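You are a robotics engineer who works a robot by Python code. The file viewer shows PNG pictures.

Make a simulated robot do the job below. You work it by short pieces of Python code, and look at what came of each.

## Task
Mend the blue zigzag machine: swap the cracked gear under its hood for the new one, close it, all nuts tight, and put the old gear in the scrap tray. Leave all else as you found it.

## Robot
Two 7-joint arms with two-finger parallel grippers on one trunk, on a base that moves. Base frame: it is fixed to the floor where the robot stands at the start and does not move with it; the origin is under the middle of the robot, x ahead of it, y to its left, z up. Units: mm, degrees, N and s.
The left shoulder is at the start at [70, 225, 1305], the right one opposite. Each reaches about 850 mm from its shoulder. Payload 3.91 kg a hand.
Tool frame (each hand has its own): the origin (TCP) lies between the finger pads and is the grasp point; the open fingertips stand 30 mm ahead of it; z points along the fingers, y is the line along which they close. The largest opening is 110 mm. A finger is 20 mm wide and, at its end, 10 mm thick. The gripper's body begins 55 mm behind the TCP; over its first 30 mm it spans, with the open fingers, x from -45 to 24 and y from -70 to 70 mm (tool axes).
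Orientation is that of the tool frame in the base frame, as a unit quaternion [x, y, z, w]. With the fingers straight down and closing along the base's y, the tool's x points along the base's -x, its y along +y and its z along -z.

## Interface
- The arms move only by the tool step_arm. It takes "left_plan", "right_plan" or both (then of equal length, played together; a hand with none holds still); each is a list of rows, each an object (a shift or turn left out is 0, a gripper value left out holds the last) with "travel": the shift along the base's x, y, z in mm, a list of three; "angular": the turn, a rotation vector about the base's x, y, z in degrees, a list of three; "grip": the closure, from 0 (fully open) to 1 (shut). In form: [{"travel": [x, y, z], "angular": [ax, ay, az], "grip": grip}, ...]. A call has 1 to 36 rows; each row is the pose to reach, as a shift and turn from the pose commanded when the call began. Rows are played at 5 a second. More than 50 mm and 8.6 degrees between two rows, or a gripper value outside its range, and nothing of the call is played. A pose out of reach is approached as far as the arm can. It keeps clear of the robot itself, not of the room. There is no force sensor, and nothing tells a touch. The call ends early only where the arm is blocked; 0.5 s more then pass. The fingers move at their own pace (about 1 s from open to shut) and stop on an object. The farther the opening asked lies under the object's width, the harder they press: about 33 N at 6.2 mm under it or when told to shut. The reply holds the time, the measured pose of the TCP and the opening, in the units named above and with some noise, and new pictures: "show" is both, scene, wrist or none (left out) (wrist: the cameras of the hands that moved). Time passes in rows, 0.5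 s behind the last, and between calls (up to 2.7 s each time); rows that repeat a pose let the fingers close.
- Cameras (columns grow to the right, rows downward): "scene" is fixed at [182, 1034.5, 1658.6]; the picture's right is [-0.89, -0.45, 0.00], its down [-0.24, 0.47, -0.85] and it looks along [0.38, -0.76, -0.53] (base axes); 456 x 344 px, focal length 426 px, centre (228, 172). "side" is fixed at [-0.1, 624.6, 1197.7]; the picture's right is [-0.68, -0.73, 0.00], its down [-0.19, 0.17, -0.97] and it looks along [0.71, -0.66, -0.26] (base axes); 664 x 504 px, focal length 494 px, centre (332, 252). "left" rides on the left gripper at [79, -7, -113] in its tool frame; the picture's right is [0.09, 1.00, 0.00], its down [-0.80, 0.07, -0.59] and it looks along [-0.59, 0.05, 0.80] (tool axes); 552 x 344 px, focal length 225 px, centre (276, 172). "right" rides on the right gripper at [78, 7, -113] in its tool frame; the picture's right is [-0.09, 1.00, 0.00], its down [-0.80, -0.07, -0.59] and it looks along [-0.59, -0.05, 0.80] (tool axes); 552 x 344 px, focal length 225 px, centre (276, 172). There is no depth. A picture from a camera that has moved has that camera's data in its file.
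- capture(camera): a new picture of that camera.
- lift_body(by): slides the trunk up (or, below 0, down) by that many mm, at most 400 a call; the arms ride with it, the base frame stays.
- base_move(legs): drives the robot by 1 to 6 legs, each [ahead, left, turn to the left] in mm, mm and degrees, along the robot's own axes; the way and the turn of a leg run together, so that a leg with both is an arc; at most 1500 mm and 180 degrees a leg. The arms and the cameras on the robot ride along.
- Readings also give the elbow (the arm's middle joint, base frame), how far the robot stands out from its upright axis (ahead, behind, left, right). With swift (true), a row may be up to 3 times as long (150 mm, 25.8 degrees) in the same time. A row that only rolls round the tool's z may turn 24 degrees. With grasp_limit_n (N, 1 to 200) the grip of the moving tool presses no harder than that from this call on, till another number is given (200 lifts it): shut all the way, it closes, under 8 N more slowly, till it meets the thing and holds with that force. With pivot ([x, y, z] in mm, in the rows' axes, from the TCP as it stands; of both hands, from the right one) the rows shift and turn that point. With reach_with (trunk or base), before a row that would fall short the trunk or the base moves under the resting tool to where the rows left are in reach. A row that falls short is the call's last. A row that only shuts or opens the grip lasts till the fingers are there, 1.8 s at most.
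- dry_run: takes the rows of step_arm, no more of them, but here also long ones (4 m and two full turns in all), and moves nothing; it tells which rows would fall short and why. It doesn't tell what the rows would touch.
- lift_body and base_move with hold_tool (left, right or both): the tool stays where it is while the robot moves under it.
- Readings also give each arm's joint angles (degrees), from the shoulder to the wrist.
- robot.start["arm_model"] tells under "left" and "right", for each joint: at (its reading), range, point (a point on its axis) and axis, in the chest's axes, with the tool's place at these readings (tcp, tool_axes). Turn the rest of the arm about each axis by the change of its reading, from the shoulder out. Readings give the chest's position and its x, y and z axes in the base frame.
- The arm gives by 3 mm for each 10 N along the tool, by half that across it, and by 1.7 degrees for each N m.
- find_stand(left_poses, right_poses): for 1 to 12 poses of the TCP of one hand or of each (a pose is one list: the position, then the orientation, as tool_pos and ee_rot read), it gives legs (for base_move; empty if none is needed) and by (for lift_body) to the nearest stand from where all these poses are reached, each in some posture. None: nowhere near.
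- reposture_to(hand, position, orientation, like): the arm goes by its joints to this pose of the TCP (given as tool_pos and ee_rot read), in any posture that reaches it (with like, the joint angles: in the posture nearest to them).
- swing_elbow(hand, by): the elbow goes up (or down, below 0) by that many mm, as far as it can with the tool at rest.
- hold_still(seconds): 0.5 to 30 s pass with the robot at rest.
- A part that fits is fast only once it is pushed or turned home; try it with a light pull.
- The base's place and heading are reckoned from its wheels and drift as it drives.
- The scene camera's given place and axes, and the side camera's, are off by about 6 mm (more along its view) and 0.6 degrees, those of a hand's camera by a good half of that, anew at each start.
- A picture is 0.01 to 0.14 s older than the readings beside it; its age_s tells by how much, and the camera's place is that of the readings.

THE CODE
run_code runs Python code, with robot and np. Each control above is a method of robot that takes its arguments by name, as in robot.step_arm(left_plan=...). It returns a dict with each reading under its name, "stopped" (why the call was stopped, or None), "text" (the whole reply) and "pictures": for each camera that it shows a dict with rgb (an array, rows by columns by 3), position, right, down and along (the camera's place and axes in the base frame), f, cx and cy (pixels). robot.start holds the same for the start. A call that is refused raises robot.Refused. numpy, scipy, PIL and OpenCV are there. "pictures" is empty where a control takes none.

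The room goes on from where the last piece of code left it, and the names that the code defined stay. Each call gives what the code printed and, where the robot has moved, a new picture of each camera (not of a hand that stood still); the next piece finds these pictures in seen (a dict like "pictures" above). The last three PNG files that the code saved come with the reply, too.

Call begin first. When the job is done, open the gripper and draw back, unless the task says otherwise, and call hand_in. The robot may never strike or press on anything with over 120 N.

Request:
begin()

```text
The code runs in /workdir/runs/start0.
time_s: 0.0
left_tool_pos: [557.6, 157.7, 1293.5]
left_ee_rot: [0.0, 1.0, 0.0, 0.0]
left_width: 110.3
left_joint angles: [140.7, 10.5, -135.9, 68.7, -83.8, 56.8, 130.1]
left_elbow: [268.6, 263.8, 1523.9]
right_tool_pos: [545.3, -281.5, 1267.3]
right_ee_rot: [0.001, 1.0, 0.0, 0.0]
right_width: 110.3
right_joint angles: [142.7, 26.4, -141.0, 76.0, -83.8, 48.6, 120.8]
right_elbow: [246.9, -346.6, 1514.0]
trunk travel left (down, up): [-800.0, 140.0]
robot x, y, heading: [1.2, 1.7, 0.0]
stands out: [609.0, 265.0, 344.0, 428.0]
chest position: [5.6, -1.0, 1305.0]
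chest axes: [[1.0, 0.0, -0.0046], [0.0, 1.0, 0.0006], [0.0046, -0.0006, 1.0]]
at 0 s; pictures: scene, right, left, side
```

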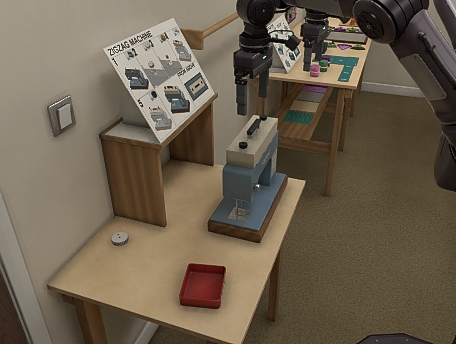

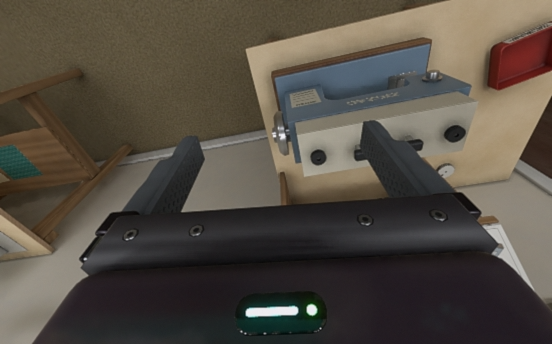

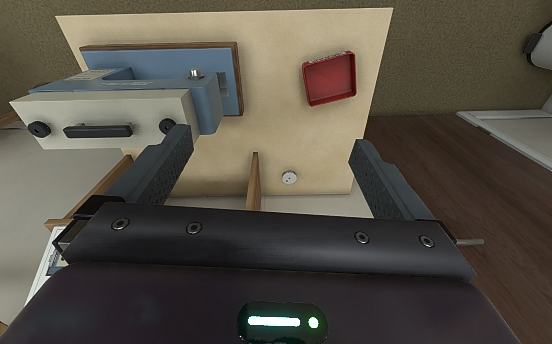

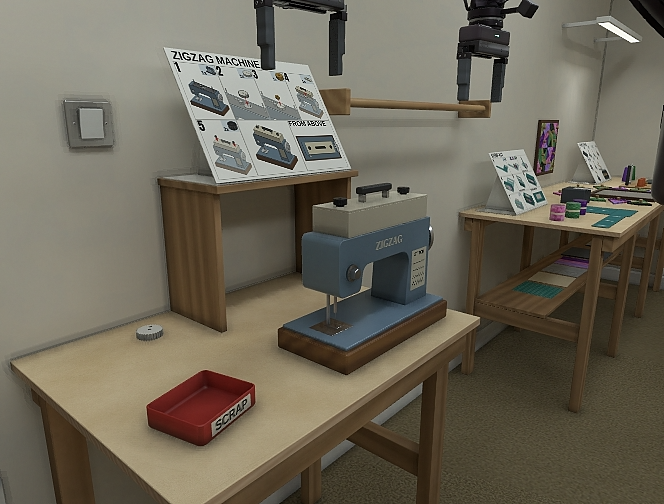

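```python
from PIL import Image
import cv2
print(robot.start.keys())
print(robot.start['arm_model'])
for k,p in robot.start['pictures'].items():
    print(k,{a:b for a,b in p.items() if a!='rgb'})
def crop(p,x0,y0,x1,y1,s,name):
    im=Image.fromarray(np.asarray(p['rgb']).astype(np.uint8)).crop((x0,y0,x1,y1))
    im=im.resize(((x1-x0)*s,(y1-y0)*s),Image.LANCZOS); im.save(name)
P=robot.start['pictures']
crop(P['side'],155,35,365,195,6,'a.png')
crop(P['side'],260,170,460,385,5,'b.png')
crop(P['scene'],95,10,225,150,7,'c.png')
```

```text
dict_keys(['stopped', 'text', 'time_s', 'left_tool_pos', 'left_ee_rot', 'left_width', 'left_joint angles', 'left_elbow', 'right_tool_pos', 'right_ee_rot', 'right_width', 'right_joint angles', 'right_elbow', 'trunk travel left (down, up)', 'robot x, y, heading', 'stands out', 'chest position', 'chest axes', 'pictures', 'arm_model'])
{'left': {'at': [140.73, 10.46, -135.89, 68.68, -83.75, 56.84, 130.15], 'range': [[-66.0, 170.0], [-23.0, 147.0], [-147.0, 147.0], [2.0, 144.0], [-84.0, 84.0], [-115.0, 115.0], [-172.0, 172.0]], 'point': [[64.0, 155.8, 0.4], [64.0, 225.8, 0.4], [119.7, 242.1, 69.1], [262.4, 266.7, 222.5], [502.7, 112.1, 224.7], [543.6, 160.1, 184.0], [544.1, 160.0, 129.0]], 'axis': [[0.0, -1.0, 0.0006], [-0.777, 0.0004, 0.6295], [-0.619, -0.1819, -0.764], [0.4588, 0.7058, -0.5398], [-0.3449, -0.4185, -0.8402], [-0.7641, 0.6451, -0.0076], [-0.0095, 0.0006, 1.0]], 'slides': [False, False, False, False, False, False, False], 'tcp': [545.4, 159.9, -6.0], 'tool_axes': [[-1.0, 0.0004, -0.0095], [0.0004, 1.0, -0.0006], [0.0095, -0.0006, -1.0]]}, 'right': {'at': [142.75, 26.42, -140.99, 76.04, -83.78, 48.59, 120.81], 'range': [[-66.0, 170.0], [-23.0, 147.0], [-147.0, 147.0], [2.0, 144.0], [-84.0, 84.0], [-115.0, 115.0], [-172.0, 172.0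]], 'point': [[64.0, -154.2, 0.6], [64.0, -224.2, 0.6], [112.5, -264.2, 65.0], [241.4, -346.3, 210.4], [503.4, -232.4, 207.2], [532.6, -280.7, 157.8], [533.1, -280.7, 102.9]], 'axis': [[0.0, -1.0, 0.0006], [0.7988, -0.0004, -0.6017], [0.5388, -0.4446, 0.7156], [-0.2948, 0.6962, 0.6545], [0.3325, -0.5674, 0.7533], [0.8586, 0.5126, 0.0071], [0.0086, -0.0007, -1.0]], 'slides': [False, False, False, False, False, False, False], 'tcp': [534.3, -280.8, -32.1], 'tool_axes': [[-1.0, -0.0004, -0.0086], [-0.0004, 1.0, -0.0007], [0.0086, -0.0007, -1.0]]}}
scene {'position': array([ 182. , 1034.5, 1658.6]), 'right': array([-0.8918, -0.4524,  0.    ]), 'down': array([-0.2389,  0.471 , -0.8492]), 'along': array([ 0.3842, -0.7573, -0.5281]), 'f': 426.2, 'cx': 228.0, 'cy': 172.0, 'age_s': 0.109}
right {'position': array([ 468.4, -274.5, 1379.4]), 'right': array([0.0888, 0.9961, 0.0017]), 'down': array([ 0.8012, -0.0725,  0.594 ]), 'along': array([ 0.5918, -0.0514, -0.8045]), 'f': 224.6, 'cx': 276.0, 'cy': 172.0, 'age_s': 0.014}
left {'position': array([ 480.4,  153.9, 1406.6]), 'right': array([-8.670e-02,  9.963e-01,  3.000e-04]), 'down': array([0.8008, 0.0696, 0.5948]), 'along': array([ 0.5926,  0.0518, -0.8039]), 'f': 224.6, 'cx': 276.0, 'cy': 172.0, 'age_s': 0.041}
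side {'position': array([-1.0000e-01,  6.2460e+02,  1.1977e+03]), 'right': array([-0.683 , -0.7304,  0.    ]), 'down': array([-0.1865,  0.1744, -0.9668]), 'along': array([ 0.7062, -0.6604, -0.2554]), 'f': 494.3, 'cx': 332.0, 'cy': 252.0, 'age_s': 0.13}
at 0 s; pictures: a.png, b.png, c.png
```

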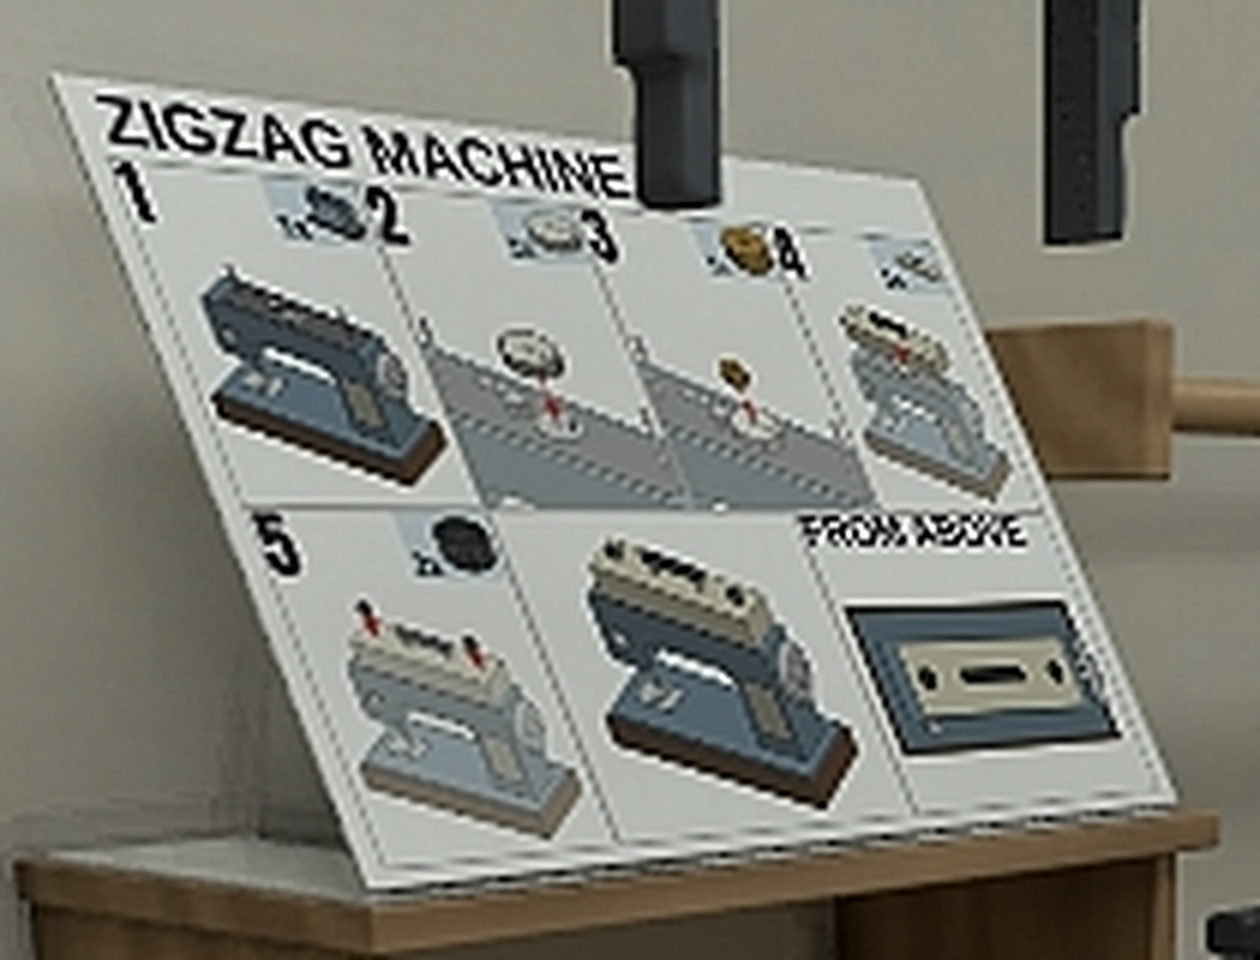

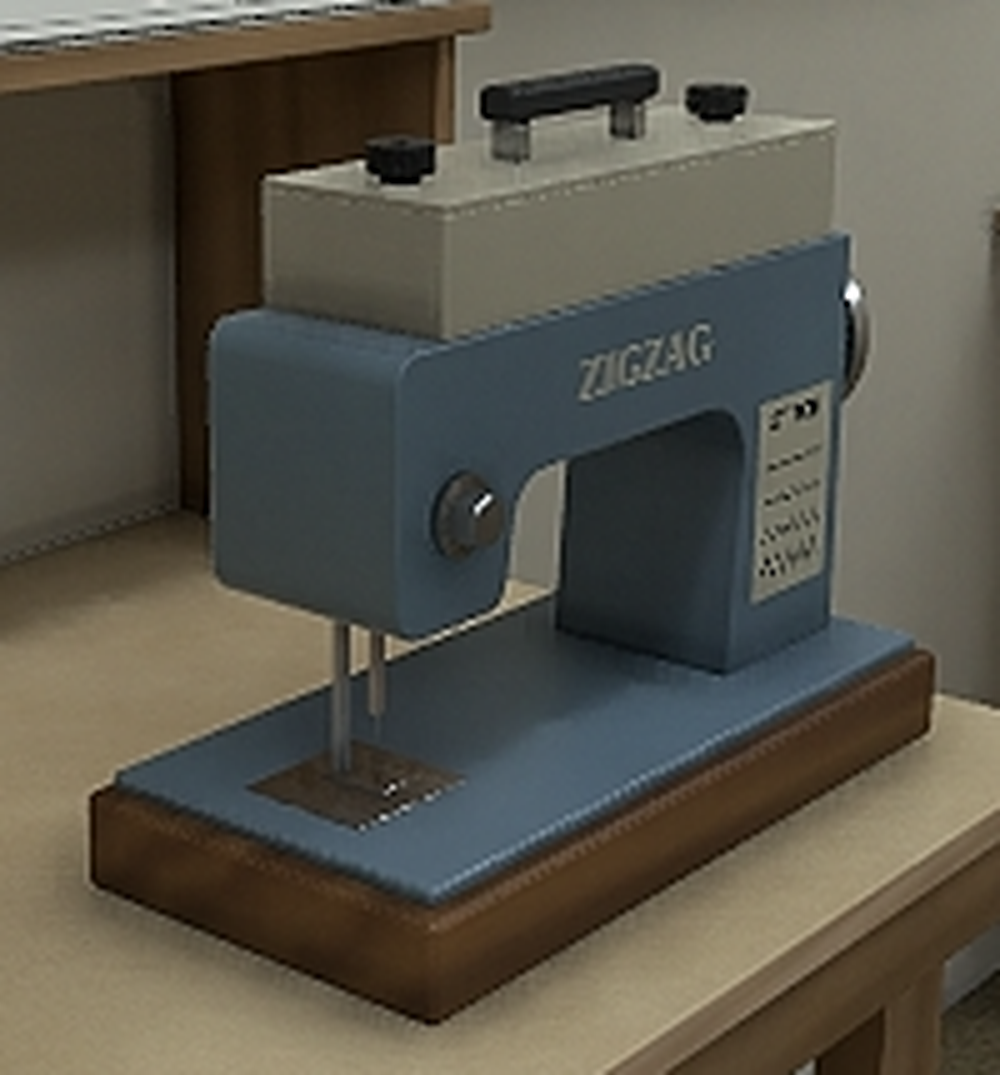

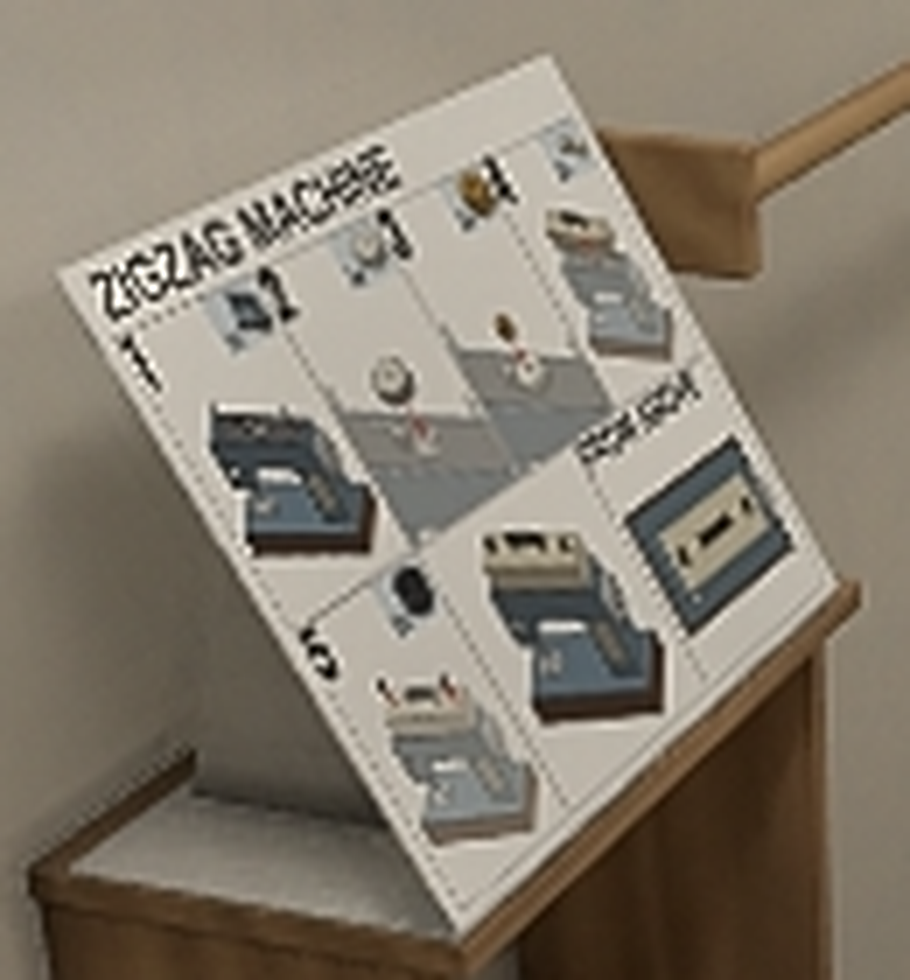

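```python
from scipy.spatial.transform import Rotation as Rot
np.set_printoptions(precision=2,suppress=True,linewidth=150)
def ray(p,u,v):
    d=np.array(p['along'])+np.array(p['right'])*(u-p['cx'])/p['f']+np.array(p['down'])*(v-p['cy'])/p['f']
    return np.array(p['position'],float),d/np.linalg.norm(d)
def proj(p,X):
    d=np.array(X,float)-np.array(p['position'])
    z=d@np.array(p['along'])
    return np.stack([p['cx']+p['f']*(d@np.array(p['right']))/z,p['cy']+p['f']*(d@np.array(p['down']))/z],-1)
def tri(obs):
    A=np.zeros((3,3));b=np.zeros(3)
    for p,u,v in obs:
        o,d=ray(p,u,v);M=np.eye(3)-np.outer(d,d);A+=M;b+=M@o
    X=np.linalg.solve(A,b)
    return X,[np.round(proj(p,X)-[u,v],1).tolist() for p,u,v in obs]
def onz(p,u,v,z):
    o,d=ray(p,u,v);return o+d*(z-o[2])/d[2]
S,C,L,R=P['side'],P['scene'],P['left'],P['right']
print('nutL',tri([(S,340,200),(C,243,143.5),(L,167,127),(R,455,133)]))
print('nutR',tri([(S,403.5,188),(C,264,117),(L,39,129),(R,318,157)]))
print('gear',tri([(S,149,330),(C,120,237),(L,289,177),(R,447,171)]))
print('tray',tri([(S,202,405),(C,203,285),(L,329,79)]))
print('handle',tri([(S,374,187),(C,254,124),(L,98,132)]))
print('table corner',tri([(S,480,318),(C,306,180),(R,246,49)]))
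for n,(u,v) in dict(a=(11,361),b=(480,318),c=(160,504)).items(): print(n,onz(S,u,v,760))
crop(L,0,0,400,220,3,'a.png');crop(R,240,0,552,220,4,'b.png')
```

```text
nutL (array([ 657.  ,   -8.34, 1055.62]), [[-0.7, 0.6], [0.9, -2.1], [3.9, -1.7], [-2.7, 1.1]])
nutR (array([ 679.9 , -222.71, 1055.19]), [[-0.6, 1.2], [0.4, -2.9], [5.7, -1.5], [-1.1, -0.8]])
gear (array([963.03, 251.78, 771.58]), [[-1.1, 1.9], [0.8, -3.0], [2.5, -0.6], [-2.2, 0.1]])
tray (array([626.22, 312.38, 771.25]), [[-0.3, 4.3], [0.0, -2.6], [0.8, 0.2]])
handle (array([ 673.94, -123.06, 1066.42]), [[0.2, 1.4], [0.3, -1.4], [2.1, -0.0]])
table corner (array([ 545.09, -353.89,  754.45]), [[-0.1, 1.5], [-0.3, -1.1], [0.2, -0.6]])
a [1035.43  486.71  760.  ]
b [ 542.68 -349.64  760.  ]
c [496.38 438.98 760.  ]
at 0 s; pictures: a.png, b.png
```

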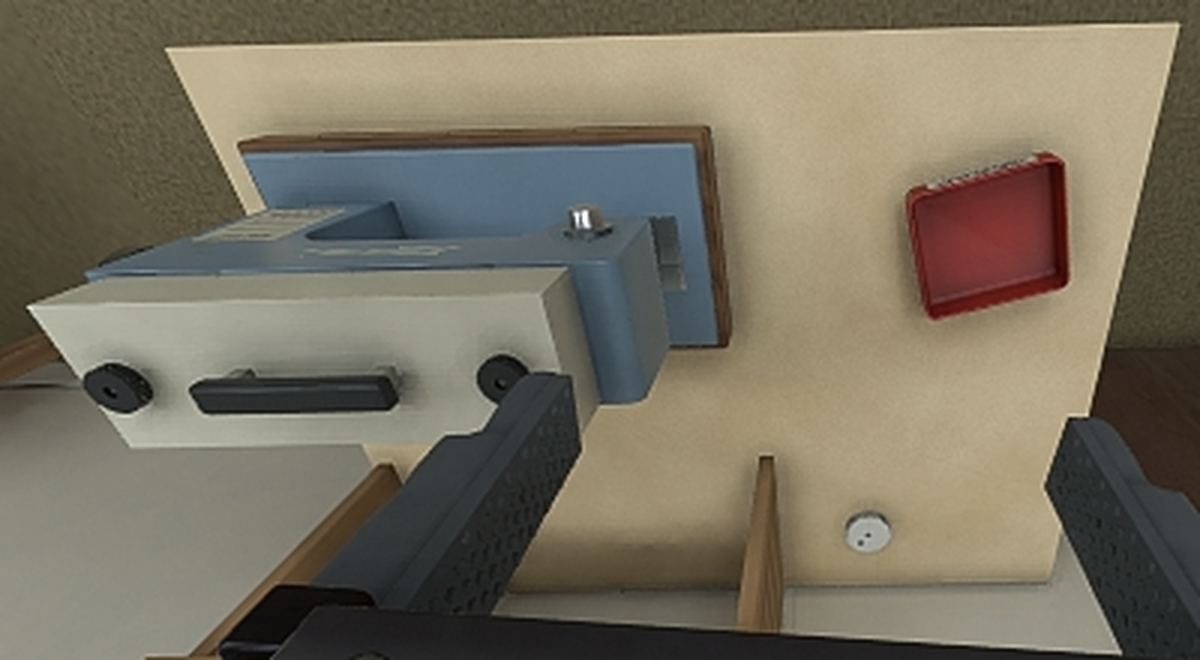

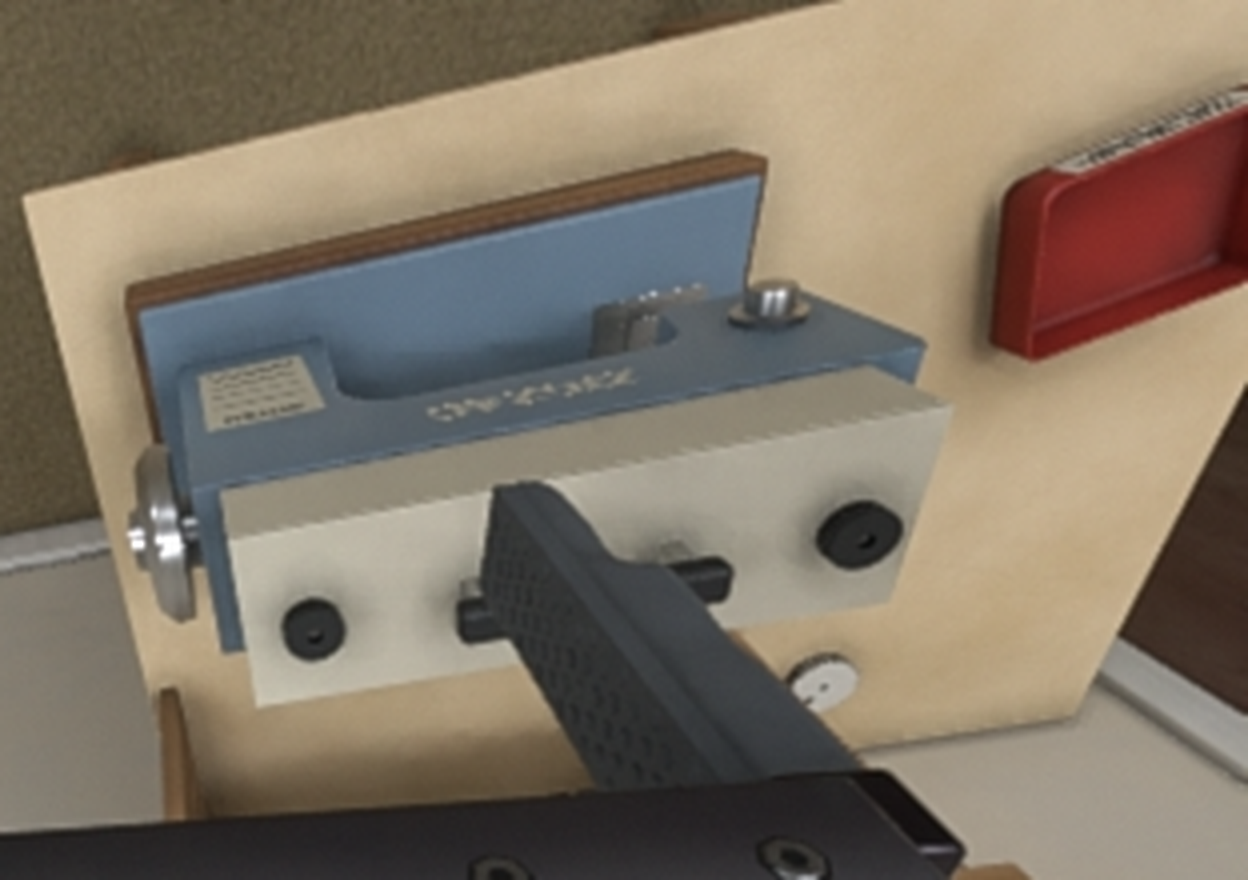

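```python
for n,o in dict(tl=[(S,163.5,47),(C,103,48.5)],tr=[(S,308,65),(C,173.5,17.5)],bl=[(S,216.5,183),(C,160,143.5)],br=[(S,351,168),(C,215,93.5)],
   shelfFL=[(S,217,188),(C,160.5,147)],shelfBL=[(S,158,178),(C,99,134)],shelfFR=[(S,358,171),(C,218,93)]).items(): print(n,tri(o))
r=robot.capture(camera='left')
print(r['text']); print(r.keys())
for i in range(4):
    r=robot.hold_still(seconds=0.5)
    print(r['time_s'],r['left_tool_pos'],r['left_ee_rot'],r['right_tool_pos'],r['right_ee_rot'],r['left_width'])
```

```text
tl (array([1005.69,  151.05, 1337.04]), [[-2.2, 2.3], [1.5, -1.9]])
tr (array([1047.76, -262.64, 1335.58]), [[-1.9, 1.9], [1.3, -1.4]])
bl (array([ 854.44,  138.28, 1077.52]), [[-2.7, 2.8], [1.5, -2.1]])
br (array([ 893.17, -270.58, 1079.77]), [[-1.7, 1.6], [1.1, -1.2]])
shelfFL (array([ 852.32,  139.62, 1067.71]), [[-2.9, 3.0], [1.6, -2.3]])
shelfBL (array([1064.44,  161.85, 1071.69]), [[-2.5, 2.6], [1.4, -2.2]])
shelfFR (array([ 897.08, -300.66, 1070.23]), [[-1.6, 1.5], [1.0, -1.1]])
taken
dict_keys(['stopped', 'text', 'taken', 'pictures'])
0.5 [556.8, 159.3, 1293.6] [0.0, 1.0, 0.001, 0.0] [546.4, -281.9, 1267.3] [0.001, 1.0, 0.001, -0.001] 110.3
1.0 [556.7, 159.2, 1293.5] [0.0, 1.0, 0.001, 0.0] [546.4, -282.0, 1267.2] [0.001, 1.0, 0.001, -0.001] 110.3
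1.5 [556.7, 159.2, 1293.5] [0.0, 1.0, 0.001, 0.0] [546.4, -282.0, 1267.2] [0.001, 1.0, 0.001, -0.001] 110.3
2.0 [556.7, 159.2, 1293.5] [0.0, 1.0, 0.001, 0.0] [546.4, -282.0, 1267.2] [0.001, 1.0, 0.001, -0.001] 110.3
at 2 s; pictures: scene, side
```

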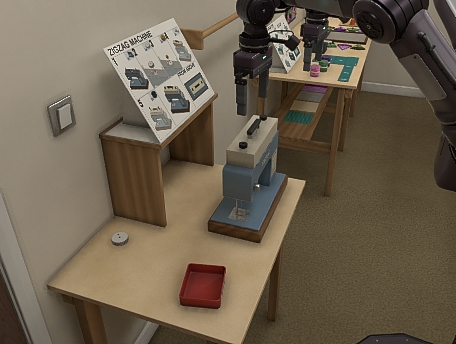

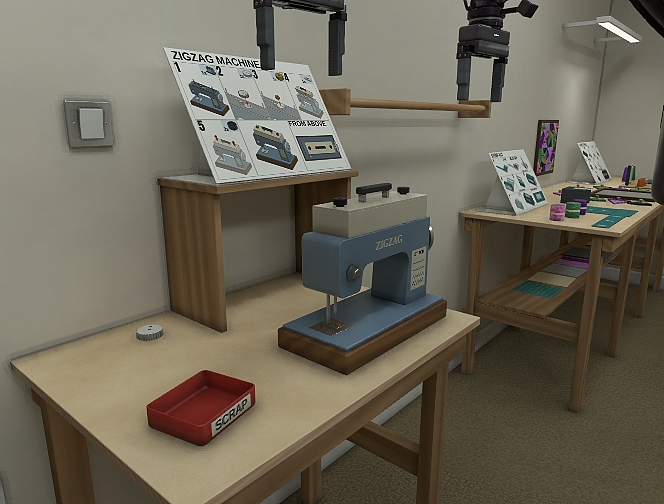

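```python
import pickle
last=r
cmd={}
def pose(h,r=None):
    r=r or last
    return np.array(r[h+'_tool_pos'],float),Rot.from_quat(r[h+'_ee_rot'])
def sync(h):
    cmd[h]=pose(h)
for h in('left','right'):sync(h)
DOWN=Rot.from_quat([0,1,0,0])
def ori(yaw=0,pitch=0,roll=0):
    # pitch>0: fingers lean toward +x (before yaw); roll>0: fingers lean toward +y
    return Rot.from_euler('z',yaw,degrees=True)*Rot.from_euler('y',-pitch,degrees=True)*Rot.from_euler('x',roll,degrees=True)*DOWN
def yawof(R_):
    x=R_.apply([0,1,0]);return np.degrees(np.arctan2(-x[0],x[1]))
def status(h,r=None):
    r=r or last
    p,R_=pose(h,r)
    e=(R_*cmd[h][1].inv()).as_rotvec(degrees=True)
    print(f"t={r['time_s']} {h} pos={p} err={p-cmd[h][0]} roterr={e} yaw={yawof(R_):.1f} w={r[h+'_width']} J={r[h+'_joint angles']} stop={r['stopped']}")
def play(h,poses,grips=None,show=None,quiet=False,**kw):
    # poses: list of (pos,Rot) absolute
    global last
    i=0
    while i<len(poses):
        ch=poses[i:i+36];p0,R0=cmd[h];rows=[]
        for j,(p,R_) in enumerate(ch):
            row={'travel':(np.array(p)-p0).tolist(),'angular':(R_*R0.inv()).as_rotvec(degrees=True).tolist()}
            if grips is not None and grips[i+j] is not None: row['grip']=float(grips[i+j])
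            rows.append(row)
        a={h+'_plan':rows};a.update(kw)
        if show:a['show']=show
        last=robot.step_arm(**a)
        cmd[h]=(np.array(ch[-1][0],float),ch[-1][1])
        if last['stopped']:
            print('STOPPED',last['text']);status(h);sync(h);return False
        i+=36
    if not quiet:status(h)
    return True
def interp(a,b,step=40,ang=8):
    p0,R0=a;p1,R1=b;p1=np.array(p1,float)
    rv=(R1*R0.inv()).as_rotvec()
    n=int(max(1,np.ceil(np.linalg.norm(p1-p0)/step),np.ceil(np.degrees(np.linalg.norm(rv))/ang)))
    return [(p0+(p1-p0)*k/n,Rot.from_rotvec(rv*k/n)*R0) for k in range(1,n+1)]
def go(h,p=None,R_=None,step=35,ang=7,grip=None,hold=1,**kw):
    p=cmd[h][0] if p is None else np.array(p,float);R_=cmd[h][1] if R_ is None else R_
    ps=interp(cmd[h],(p,R_),step,ang);ps+= [ps[-1]]*hold
    return play(h,ps,[grip]*len(ps),**kw)
def rel(h,d,**kw): return go(h,cmd[h][0]+np.array(d,float),**kw)
def dry(h,*targets):
    p0,R0=cmd[h]
    rows=[{'travel':(np.array(p)-p0).tolist(),'angular':(R_*R0.inv()).as_rotvec(degrees=True).tolist()} for p,R_ in targets]
    r=robot.dry_run(**{h+'_plan':rows});print(r['text']);return r
def cap(c):
    return robot.capture(camera=c)['pictures'][c]
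def big(p,name,s=3,box=None):
    H,W=np.asarray(p['rgb']).shape[:2]
    box=box or (0,0,W,H)
    crop(p,*box,s,name)
dry('left',([850,-60,1310],ori(5,38)))
```

```text
left hand would fall short: row 1 (row 1: joint 3 at its end (1 is at the shoulder); short by 220.0 mm and 22.0 degrees; no clear posture reaches the last pose from here; it does with the base 200.0 mm ahead and 0.0 to the left; with reach_with the robot looks for a place from which the rows are in reach)
at 2 s; pictures: scene, side
```

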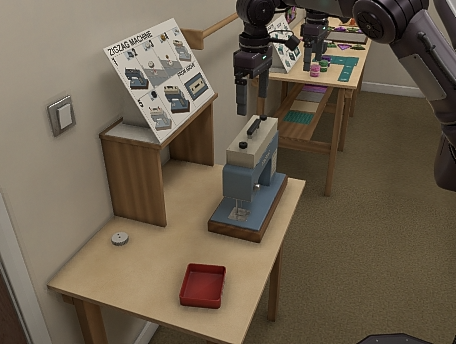

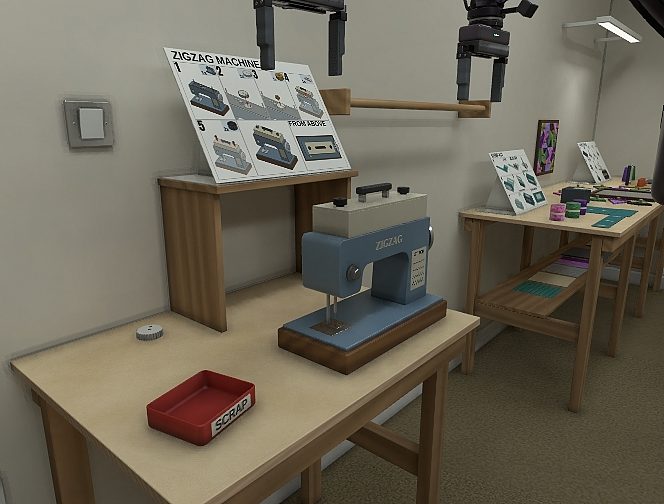

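```python
AM=robot.start['arm_model']
def fk(h,q,full=False):
    m=AM[h];R_=np.eye(3);t=np.zeros(3);pts=[];axs=[]
    for i in range(7):
        a=np.array(m['axis'][i]);a=a/np.linalg.norm(a);p=np.array(m['point'][i])
        pts.append(R_@p+t);axs.append(R_@a)
        Ri=Rot.from_rotvec(a*np.radians(q[i]-m['at'][i])).as_matrix()
        t=R_@(p-Ri@p)+t;R_=R_@Ri
    P_=R_@np.array(m['tcp'])+t;T=R_@np.array(m['tool_axes']).T
    return (P_,T,np.array(pts),np.array(axs)) if full else (P_,T)
print(fk('left',[0,0,0,0,0,0,0],True))
print(fk('right',[0,0,0,0,0,0,0],True))
def Q(p,R_): return list(map(float,p))+list(map(float,R_.as_quat()))
print(robot.find_stand(left_poses=[Q([657,-8,1050],ori(0)),Q([657,-8,1180],ori(0)),Q([963,252,780],ori(0)),Q([626,312,800],ori(0))],right_poses=[Q([680,-223,1050],ori(0)),Q([670,-115,1200],ori(0))])['text'])
print(robot.find_stand(left_poses=[Q([657,-8,1050],ori(0)),Q([657,-8,1180],ori(0))],right_poses=[Q([680,-223,1050],ori(0)),Q([670,-115,1200],ori(0))])['text'])
print(robot.find_stand(left_poses=[Q([963,252,780],ori(0))])['text'])
for z in (200,300,400):print(onz(C,395,334,z),onz(C,358,343,z),onz(C,436,343,z))
print(tri([(S,430,352),(C,279,258)]))
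print('legs',onz(C,271,321,0))
```

```text
(array([  67.76,  225.13, -849.71]), array([[-1.,  0.,  0.],
       [ 0.,  1., -0.],
       [-0., -0., -1.]]), array([[  64.  ,  155.8 ,    0.4 ],
       [  64.03,  225.8 ,    0.33],
       [  64.4 ,  225.68,  -89.61],
       [  85.26,  225.49, -299.52],
       [  66.5 ,  225.34, -584.65],
       [  66.84,  225.26, -659.71],
       [  67.15,  225.25, -714.71]]), array([[ 0., -1.,  0.],
       [ 1.,  0.,  0.],
       [-0.,  0.,  1.],
       [-0., -1.,  0.],
       [ 1.,  0.,  0.],
       [-0., -1.,  0.],
       [-0.,  0.,  1.]]))
(array([  67.91, -224.75, -849.22]), array([[-1.,  0.,  0.],
       [ 0.,  1., -0.],
       [-0., -0., -1.]]), array([[  64.  , -154.2 ,    0.6 ],
       [  63.97, -224.2 ,    0.68],
       [  64.38, -224.25,  -89.32],
       [  85.3 , -224.4 , -299.22],
       [  66.53, -224.56, -584.31],
       [  66.97, -224.58, -659.32],
       [  67.25, -224.66, -714.22]]), array([[ 0., -1.,  0.],
       [-1., -0., -0.],
       [ 0., -0., -1.],
       [-0., -1.,  0.],
       [-1.,  0., -0.],
       [-0., -1.,  0.],
       [ 0., -0., -1.]]))
legs: [[375.0, 75.0, 0.0], [0.0, 0.0, -15.0]]
by: -100.0
legs: [[150.0, 0.0, 0.0]]
by: 0.0
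legs: [[450.0, 0.0, 0.0]]
by: -100.0
[  85.93 -260.66  200.  ] [ 209.42 -151.29  200.  ] [ -64.59 -290.29  200.  ]
[  92.51 -171.86  300.  ] [207.54 -69.99 300.  ] [ -47.68 -199.46  300.  ]
[ 99.1  -83.07 400.  ] [205.66  11.3  400.  ] [ -30.78 -108.64  400.  ]
(array([427.74, 105.76, 831.79]), [[-39.9, 22.9], [18.4, -14.9]])
legs [ 605.62 -248.75    0.  ]
at 2 s; pictures: scene, side
```

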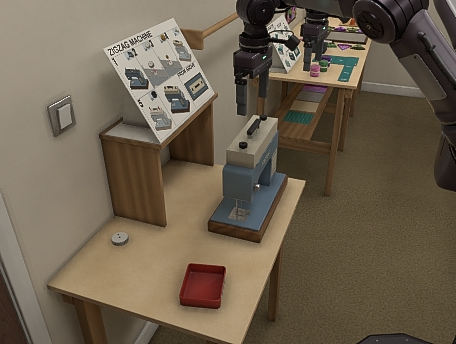

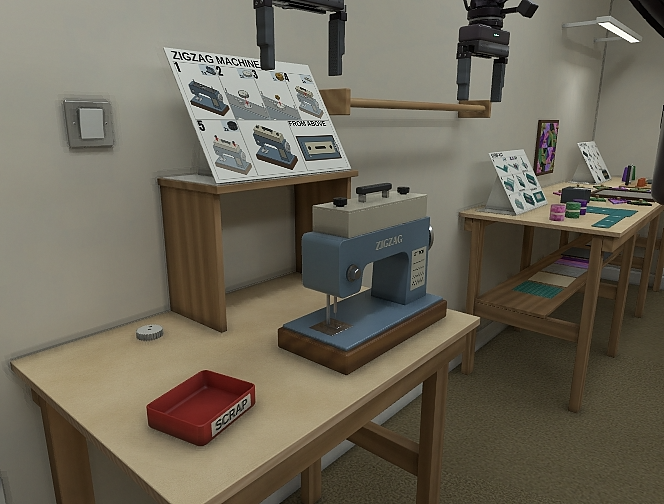

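```python
from scipy.optimize import least_squares
def ik(h,p,R_,chest,q0=None,n=6,yaw=0):
    rg=np.array(AM[h]['range']);Rc=Rot.from_euler('z',yaw,degrees=True)
    pl=Rc.inv().apply(np.array(p,float)-np.array(chest,float));Rl=(Rc.inv()*R_).as_matrix()
    mid=rg.mean(1);hw=(rg[:,1]-rg[:,0])/2
    def f(q):
        P_,T=fk(h,q)
        U,_,Vt=np.linalg.svd(T@Rl.T)
        return np.r_[(P_-pl),Rot.from_matrix(U@Vt).as_rotvec(degrees=True)*3,0.5*((q-mid)/hw)[:6]**4]
    out=[];rs=np.random.RandomState(0)
    for k in range(n):
        s=np.array(q0,float) if (k==0 and q0 is not None) else mid+hw*rs.uniform(-.7,.7,7)
        r=least_squares(f,np.clip(s,rg[:,0]+.1,rg[:,1]-.1),bounds=(rg[:,0],rg[:,1]),max_nfev=60)
        e=np.linalg.norm(r.fun[:6]);out.append((round(e,1),r.cost,r.x))
    out.sort(key=lambda t:t[1]);return out
import time
t0=time.time()
for ch in ([235,-100,1400],[285,-100,1400],[235,-150,1400]):
    print(ch)
    for n,p in dict(nutL=[657,-8,1070],nutR=[680,-223,1070],hoodup=[670,-115,1190],tray=[626,312,820],spot=[700,170,785],spot2=[560,170,785]).items():
        o=ik('left',p,ori(0),ch,n=3)[0];print('  ',n,o[0],np.round(o[2]))
for ch in ([255,0,1000],[305,0,1000],[305,0,1100],[335,0,1100]):
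    for pit in (0,25):
        o=ik('left',[963,252,790],ori(0,pit),ch,n=3)[0];print(ch,pit,o[0],np.round(o[2]))
print(time.time()-t0)
```

```text
[235, -100, 1400]
   nutL 0.0 [ 102.   26. -117.  106.  -66.    4.  169.]
   nutR 0.0 [  95.  -14. -111.   67.  -71.   13.  172.]
   hoodup 1.3 [105.  10. -98.  93. -84.  15. 172.]
   tray 0.0 [ 23.  55. -52.  69. -56. -22.  85.]
   spot 0.0 [ 16.  18. -13.  55. -45. -60.  50.]
   spot2 0.0 [ 21.  50. -67.  85. -48. -34. 102.]
[285, -100, 1400]
   nutL 0.0 [  87.   32. -101.  115.  -80.   -7.  172.]
   nutR 0.0 [ 104.  -15. -119.   82.  -60.   18. -172.]
   hoodup 0.0 [ 124.    8. -115.  108.  -61.   26. -170.]
   tray 0.0 [ 15.  62. -52.  80. -52. -21.  89.]
   spot 0.0 [  5.  19. -10.  68. -47. -62.  52.]
   spot2 0.0 [ 12.  54. -64.  92. -43. -37. 101.]
[235, -150, 1400]
   nutL 0.0 [ 102.   35. -118.  109.  -67.    3.  162.]
   nutR 0.0 [  95.   -4. -110.   78.  -71.    9.  172.]
   hoodup 0.0 [ 111.   19. -105.  101.  -78.   18.  172.]
   tray 0.0 [ 27.  57. -57.  63. -55. -15.  81.]
   spot 0.0 [ 16.  20.  -7.  53. -45. -59.  42.]
   spot2 0.0 [ 18.  54. -62.  83. -47. -29.  96.]
[255, 0, 1000] 0 0.0 [  73.    1.   -5.   27.   26. -101.  -25.]
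[255, 0, 1000] 25 0.0 [ 52.   4.   9.  62. -50. -91.  40.]
[305, 0, 1000] 0 0.0 [  55.    3.   -1.   59.    5. -115.   -6.]
[305, 0, 1000] 25 0.0 [ 97.  40. -96.  74. -70.  -9. 123.]
[305, 0, 1100] 0 0.0 [  50.    2.   -5.   52.   23. -103.  -21.]
[305, 0, 1100] 25 0.0 [ 73.  39. -74.  70. -66. -24. 111.]
[335, 0, 1100] 0 0.0 [  93.   21. -114.   45.  -76.   18.  116.]
[335, 0, 1100] 25 0.0 [ 74.  45. -78.  79. -66. -24. 117.]
4.999916076660156
at 2 s; pictures: none, as the robot has not moved
```

```python
dry('right',([450,-420,1230],ori(0)),([300,-500,1150],ori(-20)))
```

```text
right hand would fall short: row 1, 2 (row 1: joint 3, 5 at its end (1 is at the shoulder); short by 77.0 mm and 0.0 degrees; another posture of the arm reaches the last pose; with reach_with the robot looks for a place from which the rows are in reach)
at 2 s; pictures: scene, side
```

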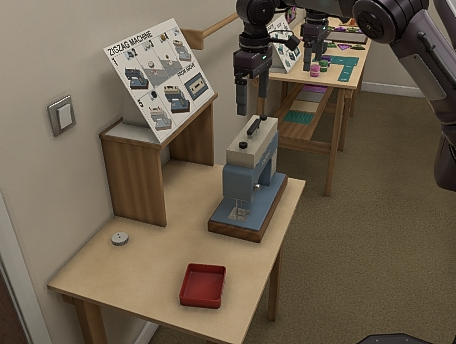

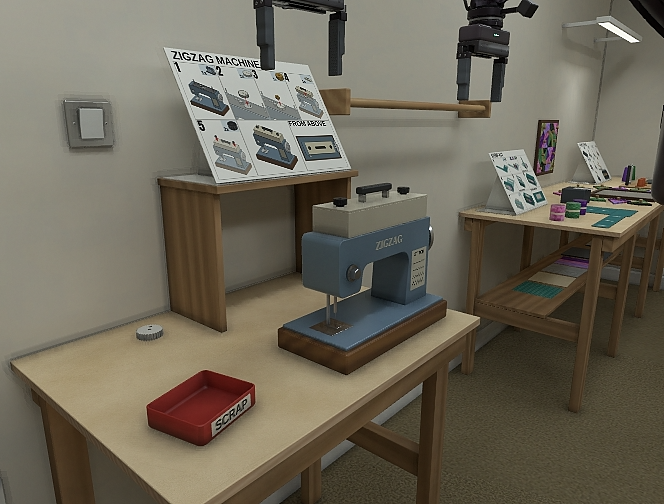

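```python
dry('right',([450,-400,1150],ori(0)),([300,-480,1000],ori(-20)))
dry('right',([480,-400,1200],ori(0,25)),([380,-480,1100],ori(-10,50)))
dry('right',([480,-330,1150],ori(0,0)),([380,-380,1000],ori(0,0)),([250,-450,950],ori(0,0)))
```

```text
right hand would fall short: row 2 (row 2: joint 3, 5 at its end (1 is at the shoulder); short by 211.0 mm and 19.0 degrees; another posture of the arm reaches the last pose; with reach_with the robot looks for a place from which the rows are in reach)
right hand would fall short: row 2 (row 2: joint 5 at its end (1 is at the shoulder); short by 136.0 mm and 22.0 degrees; another posture of the arm reaches the last pose; with reach_with the robot looks for a place from which the rows are in reach)
every row is in reach
at 2 s; pictures: scene, side
```

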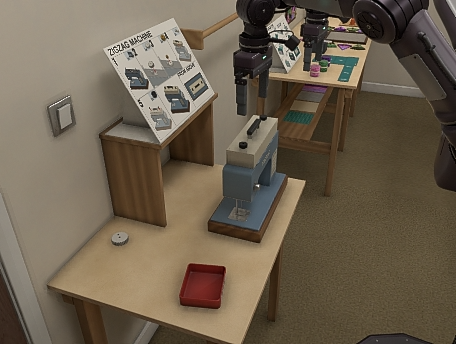

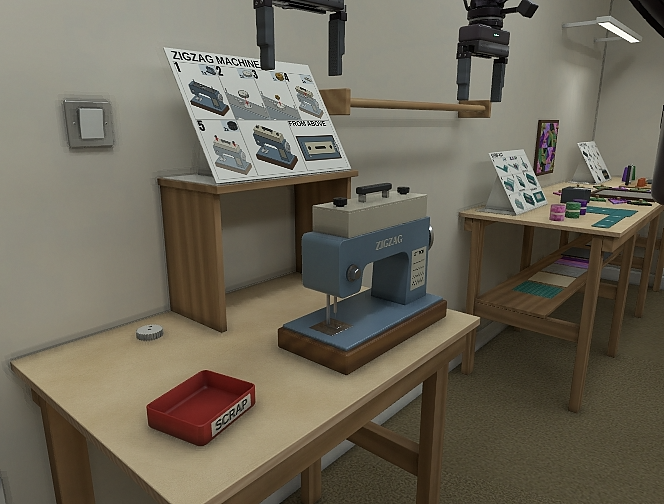

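```python
r=dry('right',([480,-330,1150],ori(0,0)),([380,-380,1000],ori(0,0)),([250,-450,950],ori(0,0)),([140,-500,930],ori(0,0)))
go('right',[480,-330,1150],ori(0),hold=0) and go('right',[380,-380,1000],hold=0) and go('right',[250,-450,950],hold=0)
if 'every' in r['text']: go('right',[140,-500,930])
print(last['text'])
last=robot.base_move(legs=[[150,0,0]]);print(last['text'])
sync('left');sync('right')
```

```text
every row is in reach
t=4.1 right pos=[ 478.2 -329.  1151.4] err=[-1.8  1.   1.4] roterr=[ 0.11  0.11 -0.11] yaw=-0.1 w=110.3 J=[144.6, 48.0, -144.7, 102.6, -73.8, 30.3, 132.1] stop=None
t=6.0 right pos=[ 376.1 -379.6  999.9] err=[-3.9  0.4 -0.1] roterr=[ 0.11  0.11 -0.11] yaw=-0.1 w=110.3 J=[123.0, 80.7, -133.6, 116.9, -77.9, -0.5, 124.2] stop=None
t=7.5 right pos=[ 248.7 -449.6  949.4] err=[-1.3  0.4 -0.6] roterr=[ 0.11  0.11 -0.11] yaw=-0.1 w=110.3 J=[89.5, 111.2, -109.5, 124.2, -73.0, -11.0, 101.3] stop=None
t=9.0 right pos=[ 137.4 -496.4  931.6] err=[-2.6  3.6  1.6] roterr=[-0.23  0.    0.23] yaw=0.2 w=110.3 J=[82.5, 133.2, -111.5, 124.3, -64.3, -10.6, 77.6] stop=None
time_s: 9.0
left_tool_pos: [557.8, 157.7, 1293.4]
left_ee_rot: [0.0, 1.0, 0.001, -0.001]
left_width: 110.3
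left_joint angles: [140.3, 9.7, -136.6, 67.4, -84.0, 57.6, 129.2]
left_elbow: [271.6, 261.1, 1523.4]
right_tool_pos: [137.4, -496.4, 931.6]
right_ee_rot: [-0.002, 1.0, -0.002, 0.0]
right_width: 110.3
right_joint angles: [82.5, 133.2, -111.5, 124.3, -64.3, -10.6, 77.6]
right_elbow: [-119.0, -455.5, 1321.8]
right joints allow a turn about the tool's z of: [100.0, -260.0]
trunk travel left (down, up): [-800.0, 140.0]
robot x, y, heading: [1.2, 1.7, 0.0]
stands out: [610.0, 265.0, 339.0, 568.0]
chest position: [3.7, -2.9, 1303.8]
chest axes: [[1.0, 0.0001, -0.0027], [-0.0001, 1.0, 0.0015], [0.0027, -0.0015, 1.0]]
time_s: 11.1
left_tool_pos: [709.5, 155.4, 1293.8]
left_ee_rot: [0.002, 1.0, 0.001, 0.0]
left_width: 110.3
left_joint angles: [140.4, 9.8, -136.5, 67.7, -84.0, 57.5, 129.3]
left_elbow: [425.6, 261.3, 1526.6]
right_tool_pos: [290.6, -499.1, 932.8]
right_ee_rot: [0.002, 1.0, -0.002, 0.0]
right_width: 110.3
right_joint angles: [82.5, 133.1, -111.5, 124.2, -64.2, -10.7, 77.6]
right_elbow: [29.3, -457.4, 1321.3]
trunk travel left (down, up): [-799.0, 141.0]
robot x, y, heading: [148.3, -2.1, -0.1]
stands out: [610.0, 265.0, 339.0, 568.0]
chest position: [156.0, -2.4, 1303.3]
chest axes: [[1.0, -0.0036, -0.0032], [0.0036, 1.0, 0.0017], [0.0032, -0.0017, 1.0]]
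at 11 s; pictures: scene, right, left, side
```

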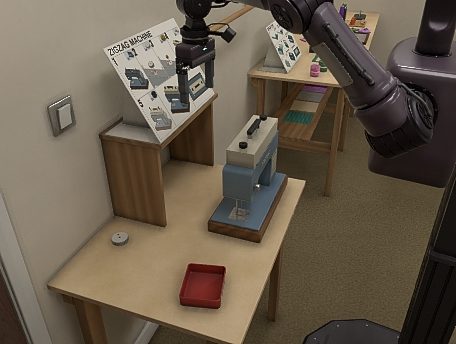

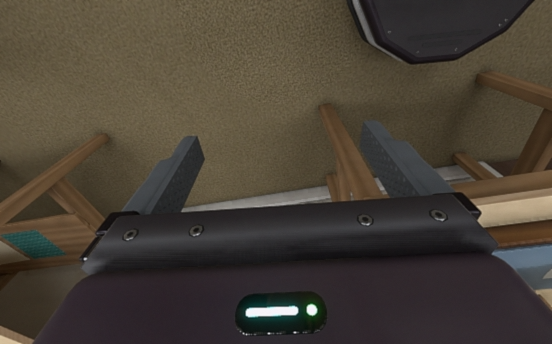

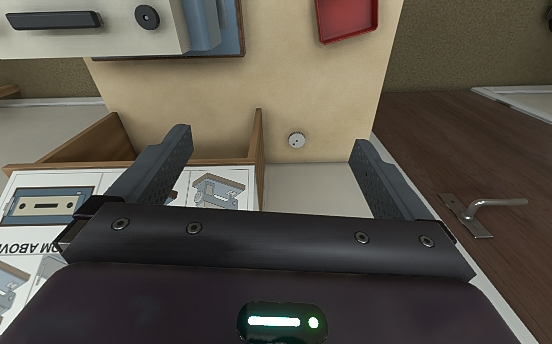

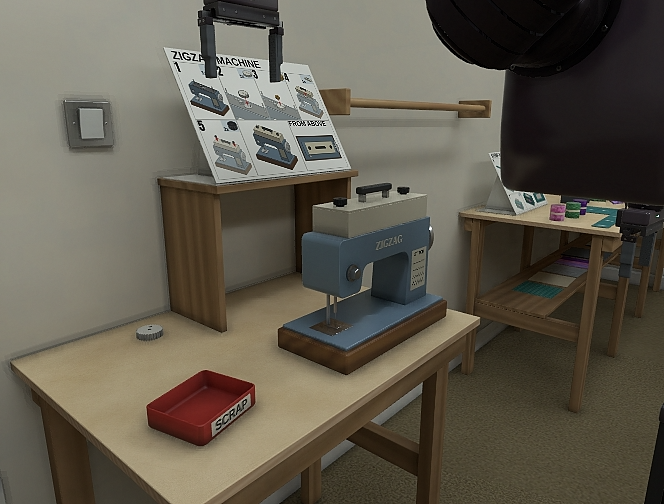

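```python
S,C=seen['side'],seen['scene']
print(tri([(C,369,170),(S,502,186)]))
dry('left',([760,50,1310],ori(-10,25)),([840,-20,1310],ori(-5,38)))
dry('left',([760,80,1300],ori(-20,25)),([830,10,1300],ori(-15,38)))
```

```text
(array([ 272.89,  111.99, 1127.72]), [[0.4, -0.3], [-0.8, 0.6]])
every row is in reach
every row is in reach
at 11 s; pictures: scene, side
```

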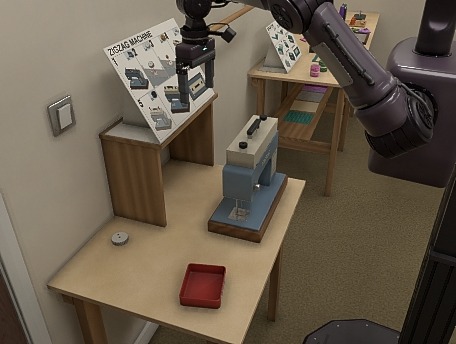

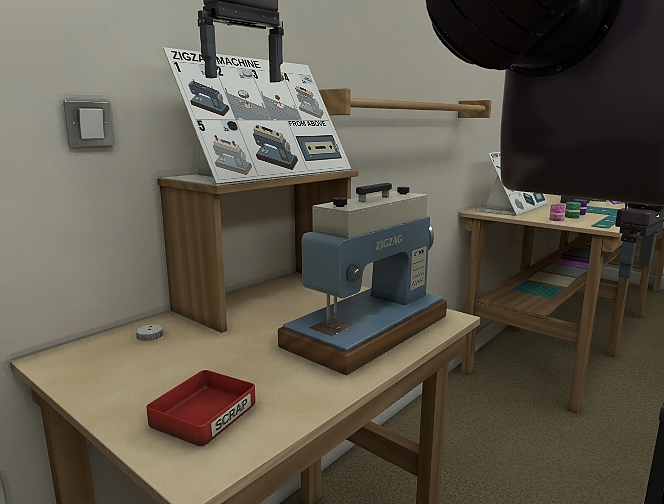

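```python
go('left',[760,50,1310],ori(-10,25),hold=0) and go('left',[850,-20,1330],ori(-5,42))
p=cap('left')
Image.fromarray(np.asarray(p['rgb'])[:230,90:470][::-1,::-1].astype(np.uint8)).resize((1520,920),Image.LANCZOS).save('a.png')
```

```text
t=12.9 left pos=[ 761.    51.4 1310.8] err=[1.  1.4 0.8] roterr=[0.08 0.07 0.15] yaw=-9.9 w=110.3 J=[139.0, 11.5, -121.3, 76.1, -65.9, 31.0, 146.6] stop=None
t=14.5 left pos=[ 849.8  -17.4 1330.3] err=[-0.2  2.6  0.3] roterr=[0.3  0.11 0.08] yaw=-4.9 w=110.3 J=[130.2, -2.7, -119.5, 55.3, -61.4, 16.2, 149.0] stop=None
at 15 s; pictures: scene, left, side, a.png
```

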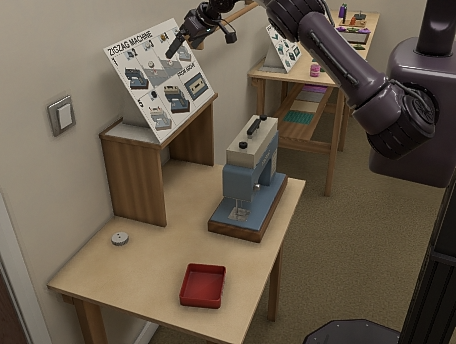

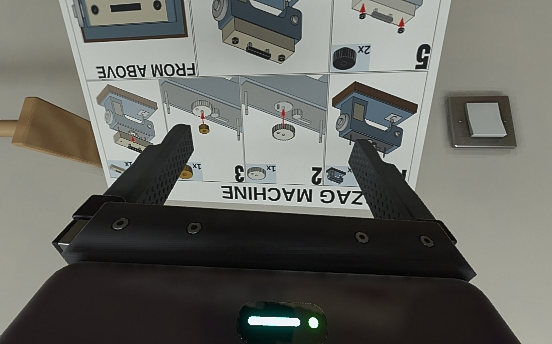

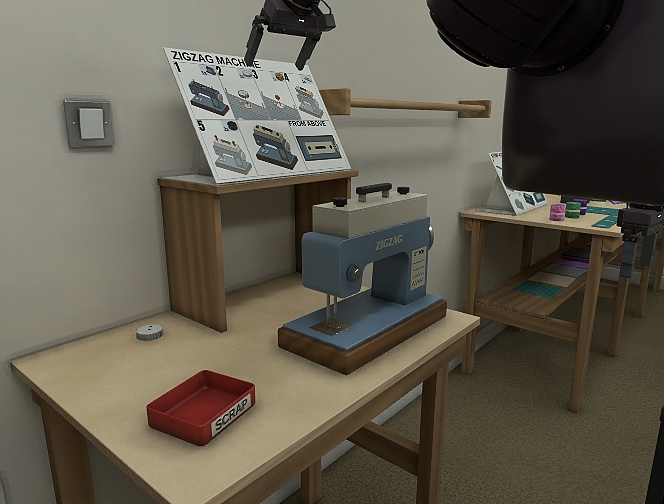

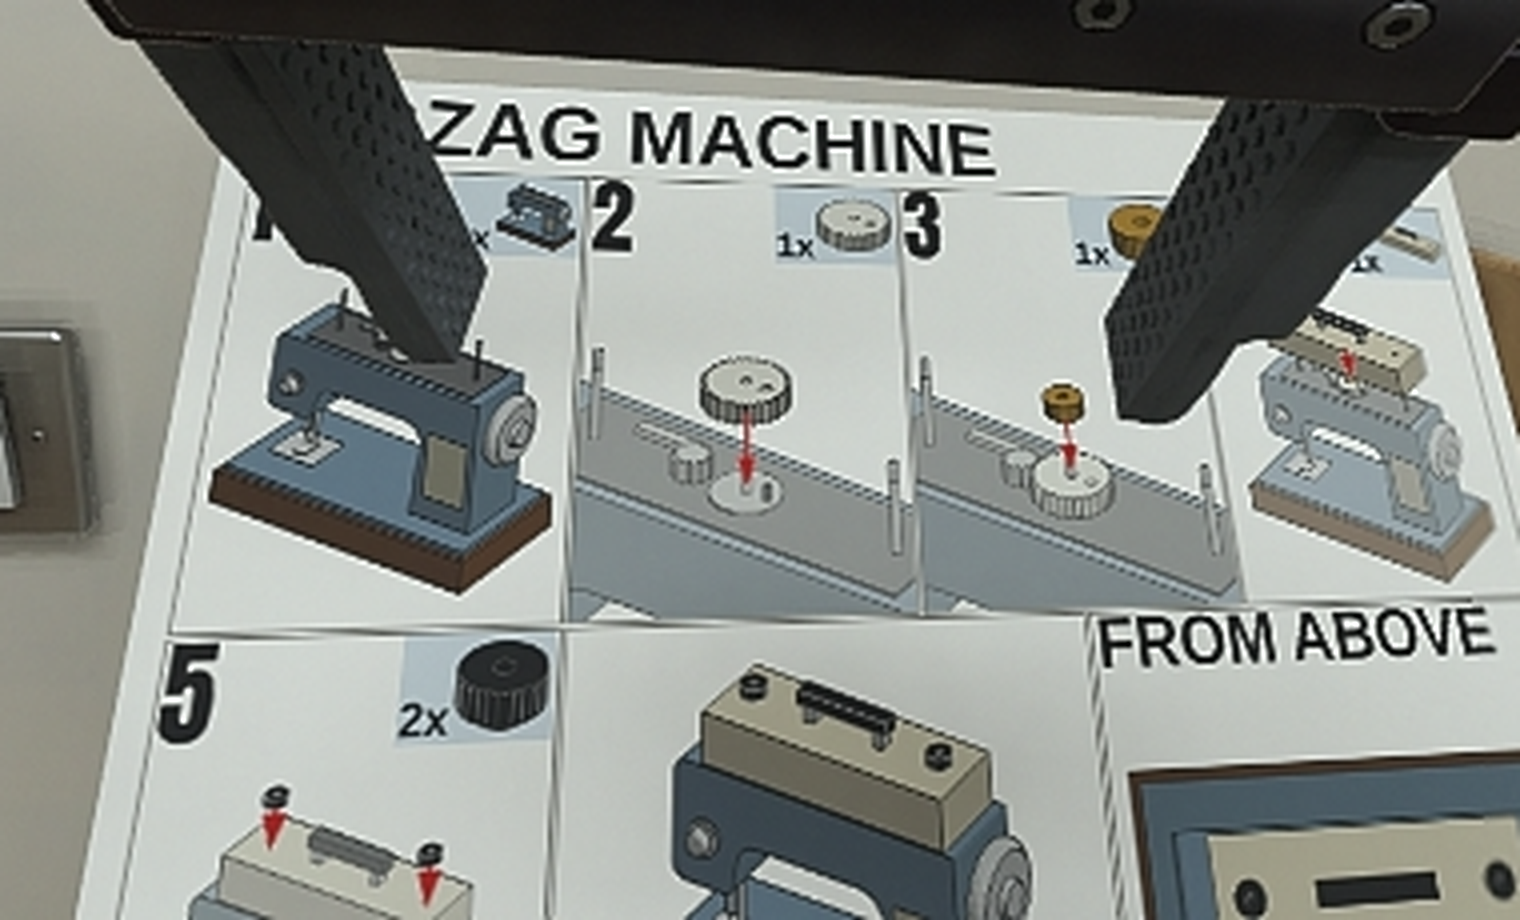

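```python
r=dry('left',([760,50,1310],ori(-10,25)),([680,270,1180],ori(0,0)))
if 'every' in r['text']:
    go('left',[760,50,1310],ori(-10,25),hold=0) and go('left',[680,270,1180],ori(0,0))
    last=robot.base_move(legs=[[150,30,0]]);print(last['text'])
    sync('left');sync('right')
```

```text
every row is in reach
t=15.9 left pos=[ 761.5   50.9 1309.5] err=[ 1.5  0.9 -0.5] roterr=[-0.15 -0.27 -0.02] yaw=-10.0 w=110.3 J=[134.6, 13.4, -114.2, 74.6, -72.2, 25.6, 143.0] stop=None
t=18.7 left pos=[ 680.6  272.1 1181.4] err=[0.6 2.1 1.4] roterr=[-0.   -0.11 -0.  ] yaw=-0.0 w=110.3 J=[134.7, 37.6, -132.4, 89.1, -79.0, 33.9, 132.1] stop=None
time_s: 20.7
left_tool_pos: [833.4, 302.3, 1180.2]
left_ee_rot: [0.0, 1.0, 0.0, 0.0]
left_width: 110.3
left_joint angles: [134.5, 37.5, -132.4, 89.1, -79.0, 33.9, 132.2]
left_elbow: [560.0, 422.7, 1465.4]
right_tool_pos: [440.3, -469.6, 931.1]
right_ee_rot: [0.002, 1.0, -0.002, 0.0]
right_width: 110.3
right_joint angles: [82.6, 132.9, -111.6, 124.0, -64.2, -10.6, 77.6]
right_elbow: [180.0, -426.6, 1320.1]
trunk travel left (down, up): [-799.0, 141.0]
robot x, y, heading: [304.8, 29.1, -0.1]
stands out: [580.0, 265.0, 476.0, 568.0]
chest position: [308.4, 27.6, 1303.0]
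chest axes: [[1.0, -0.0032, -0.0036], [0.0032, 1.0, 0.0007], [0.0036, -0.0007, 1.0]]
at 21 s; pictures: scene, right, left, side
```

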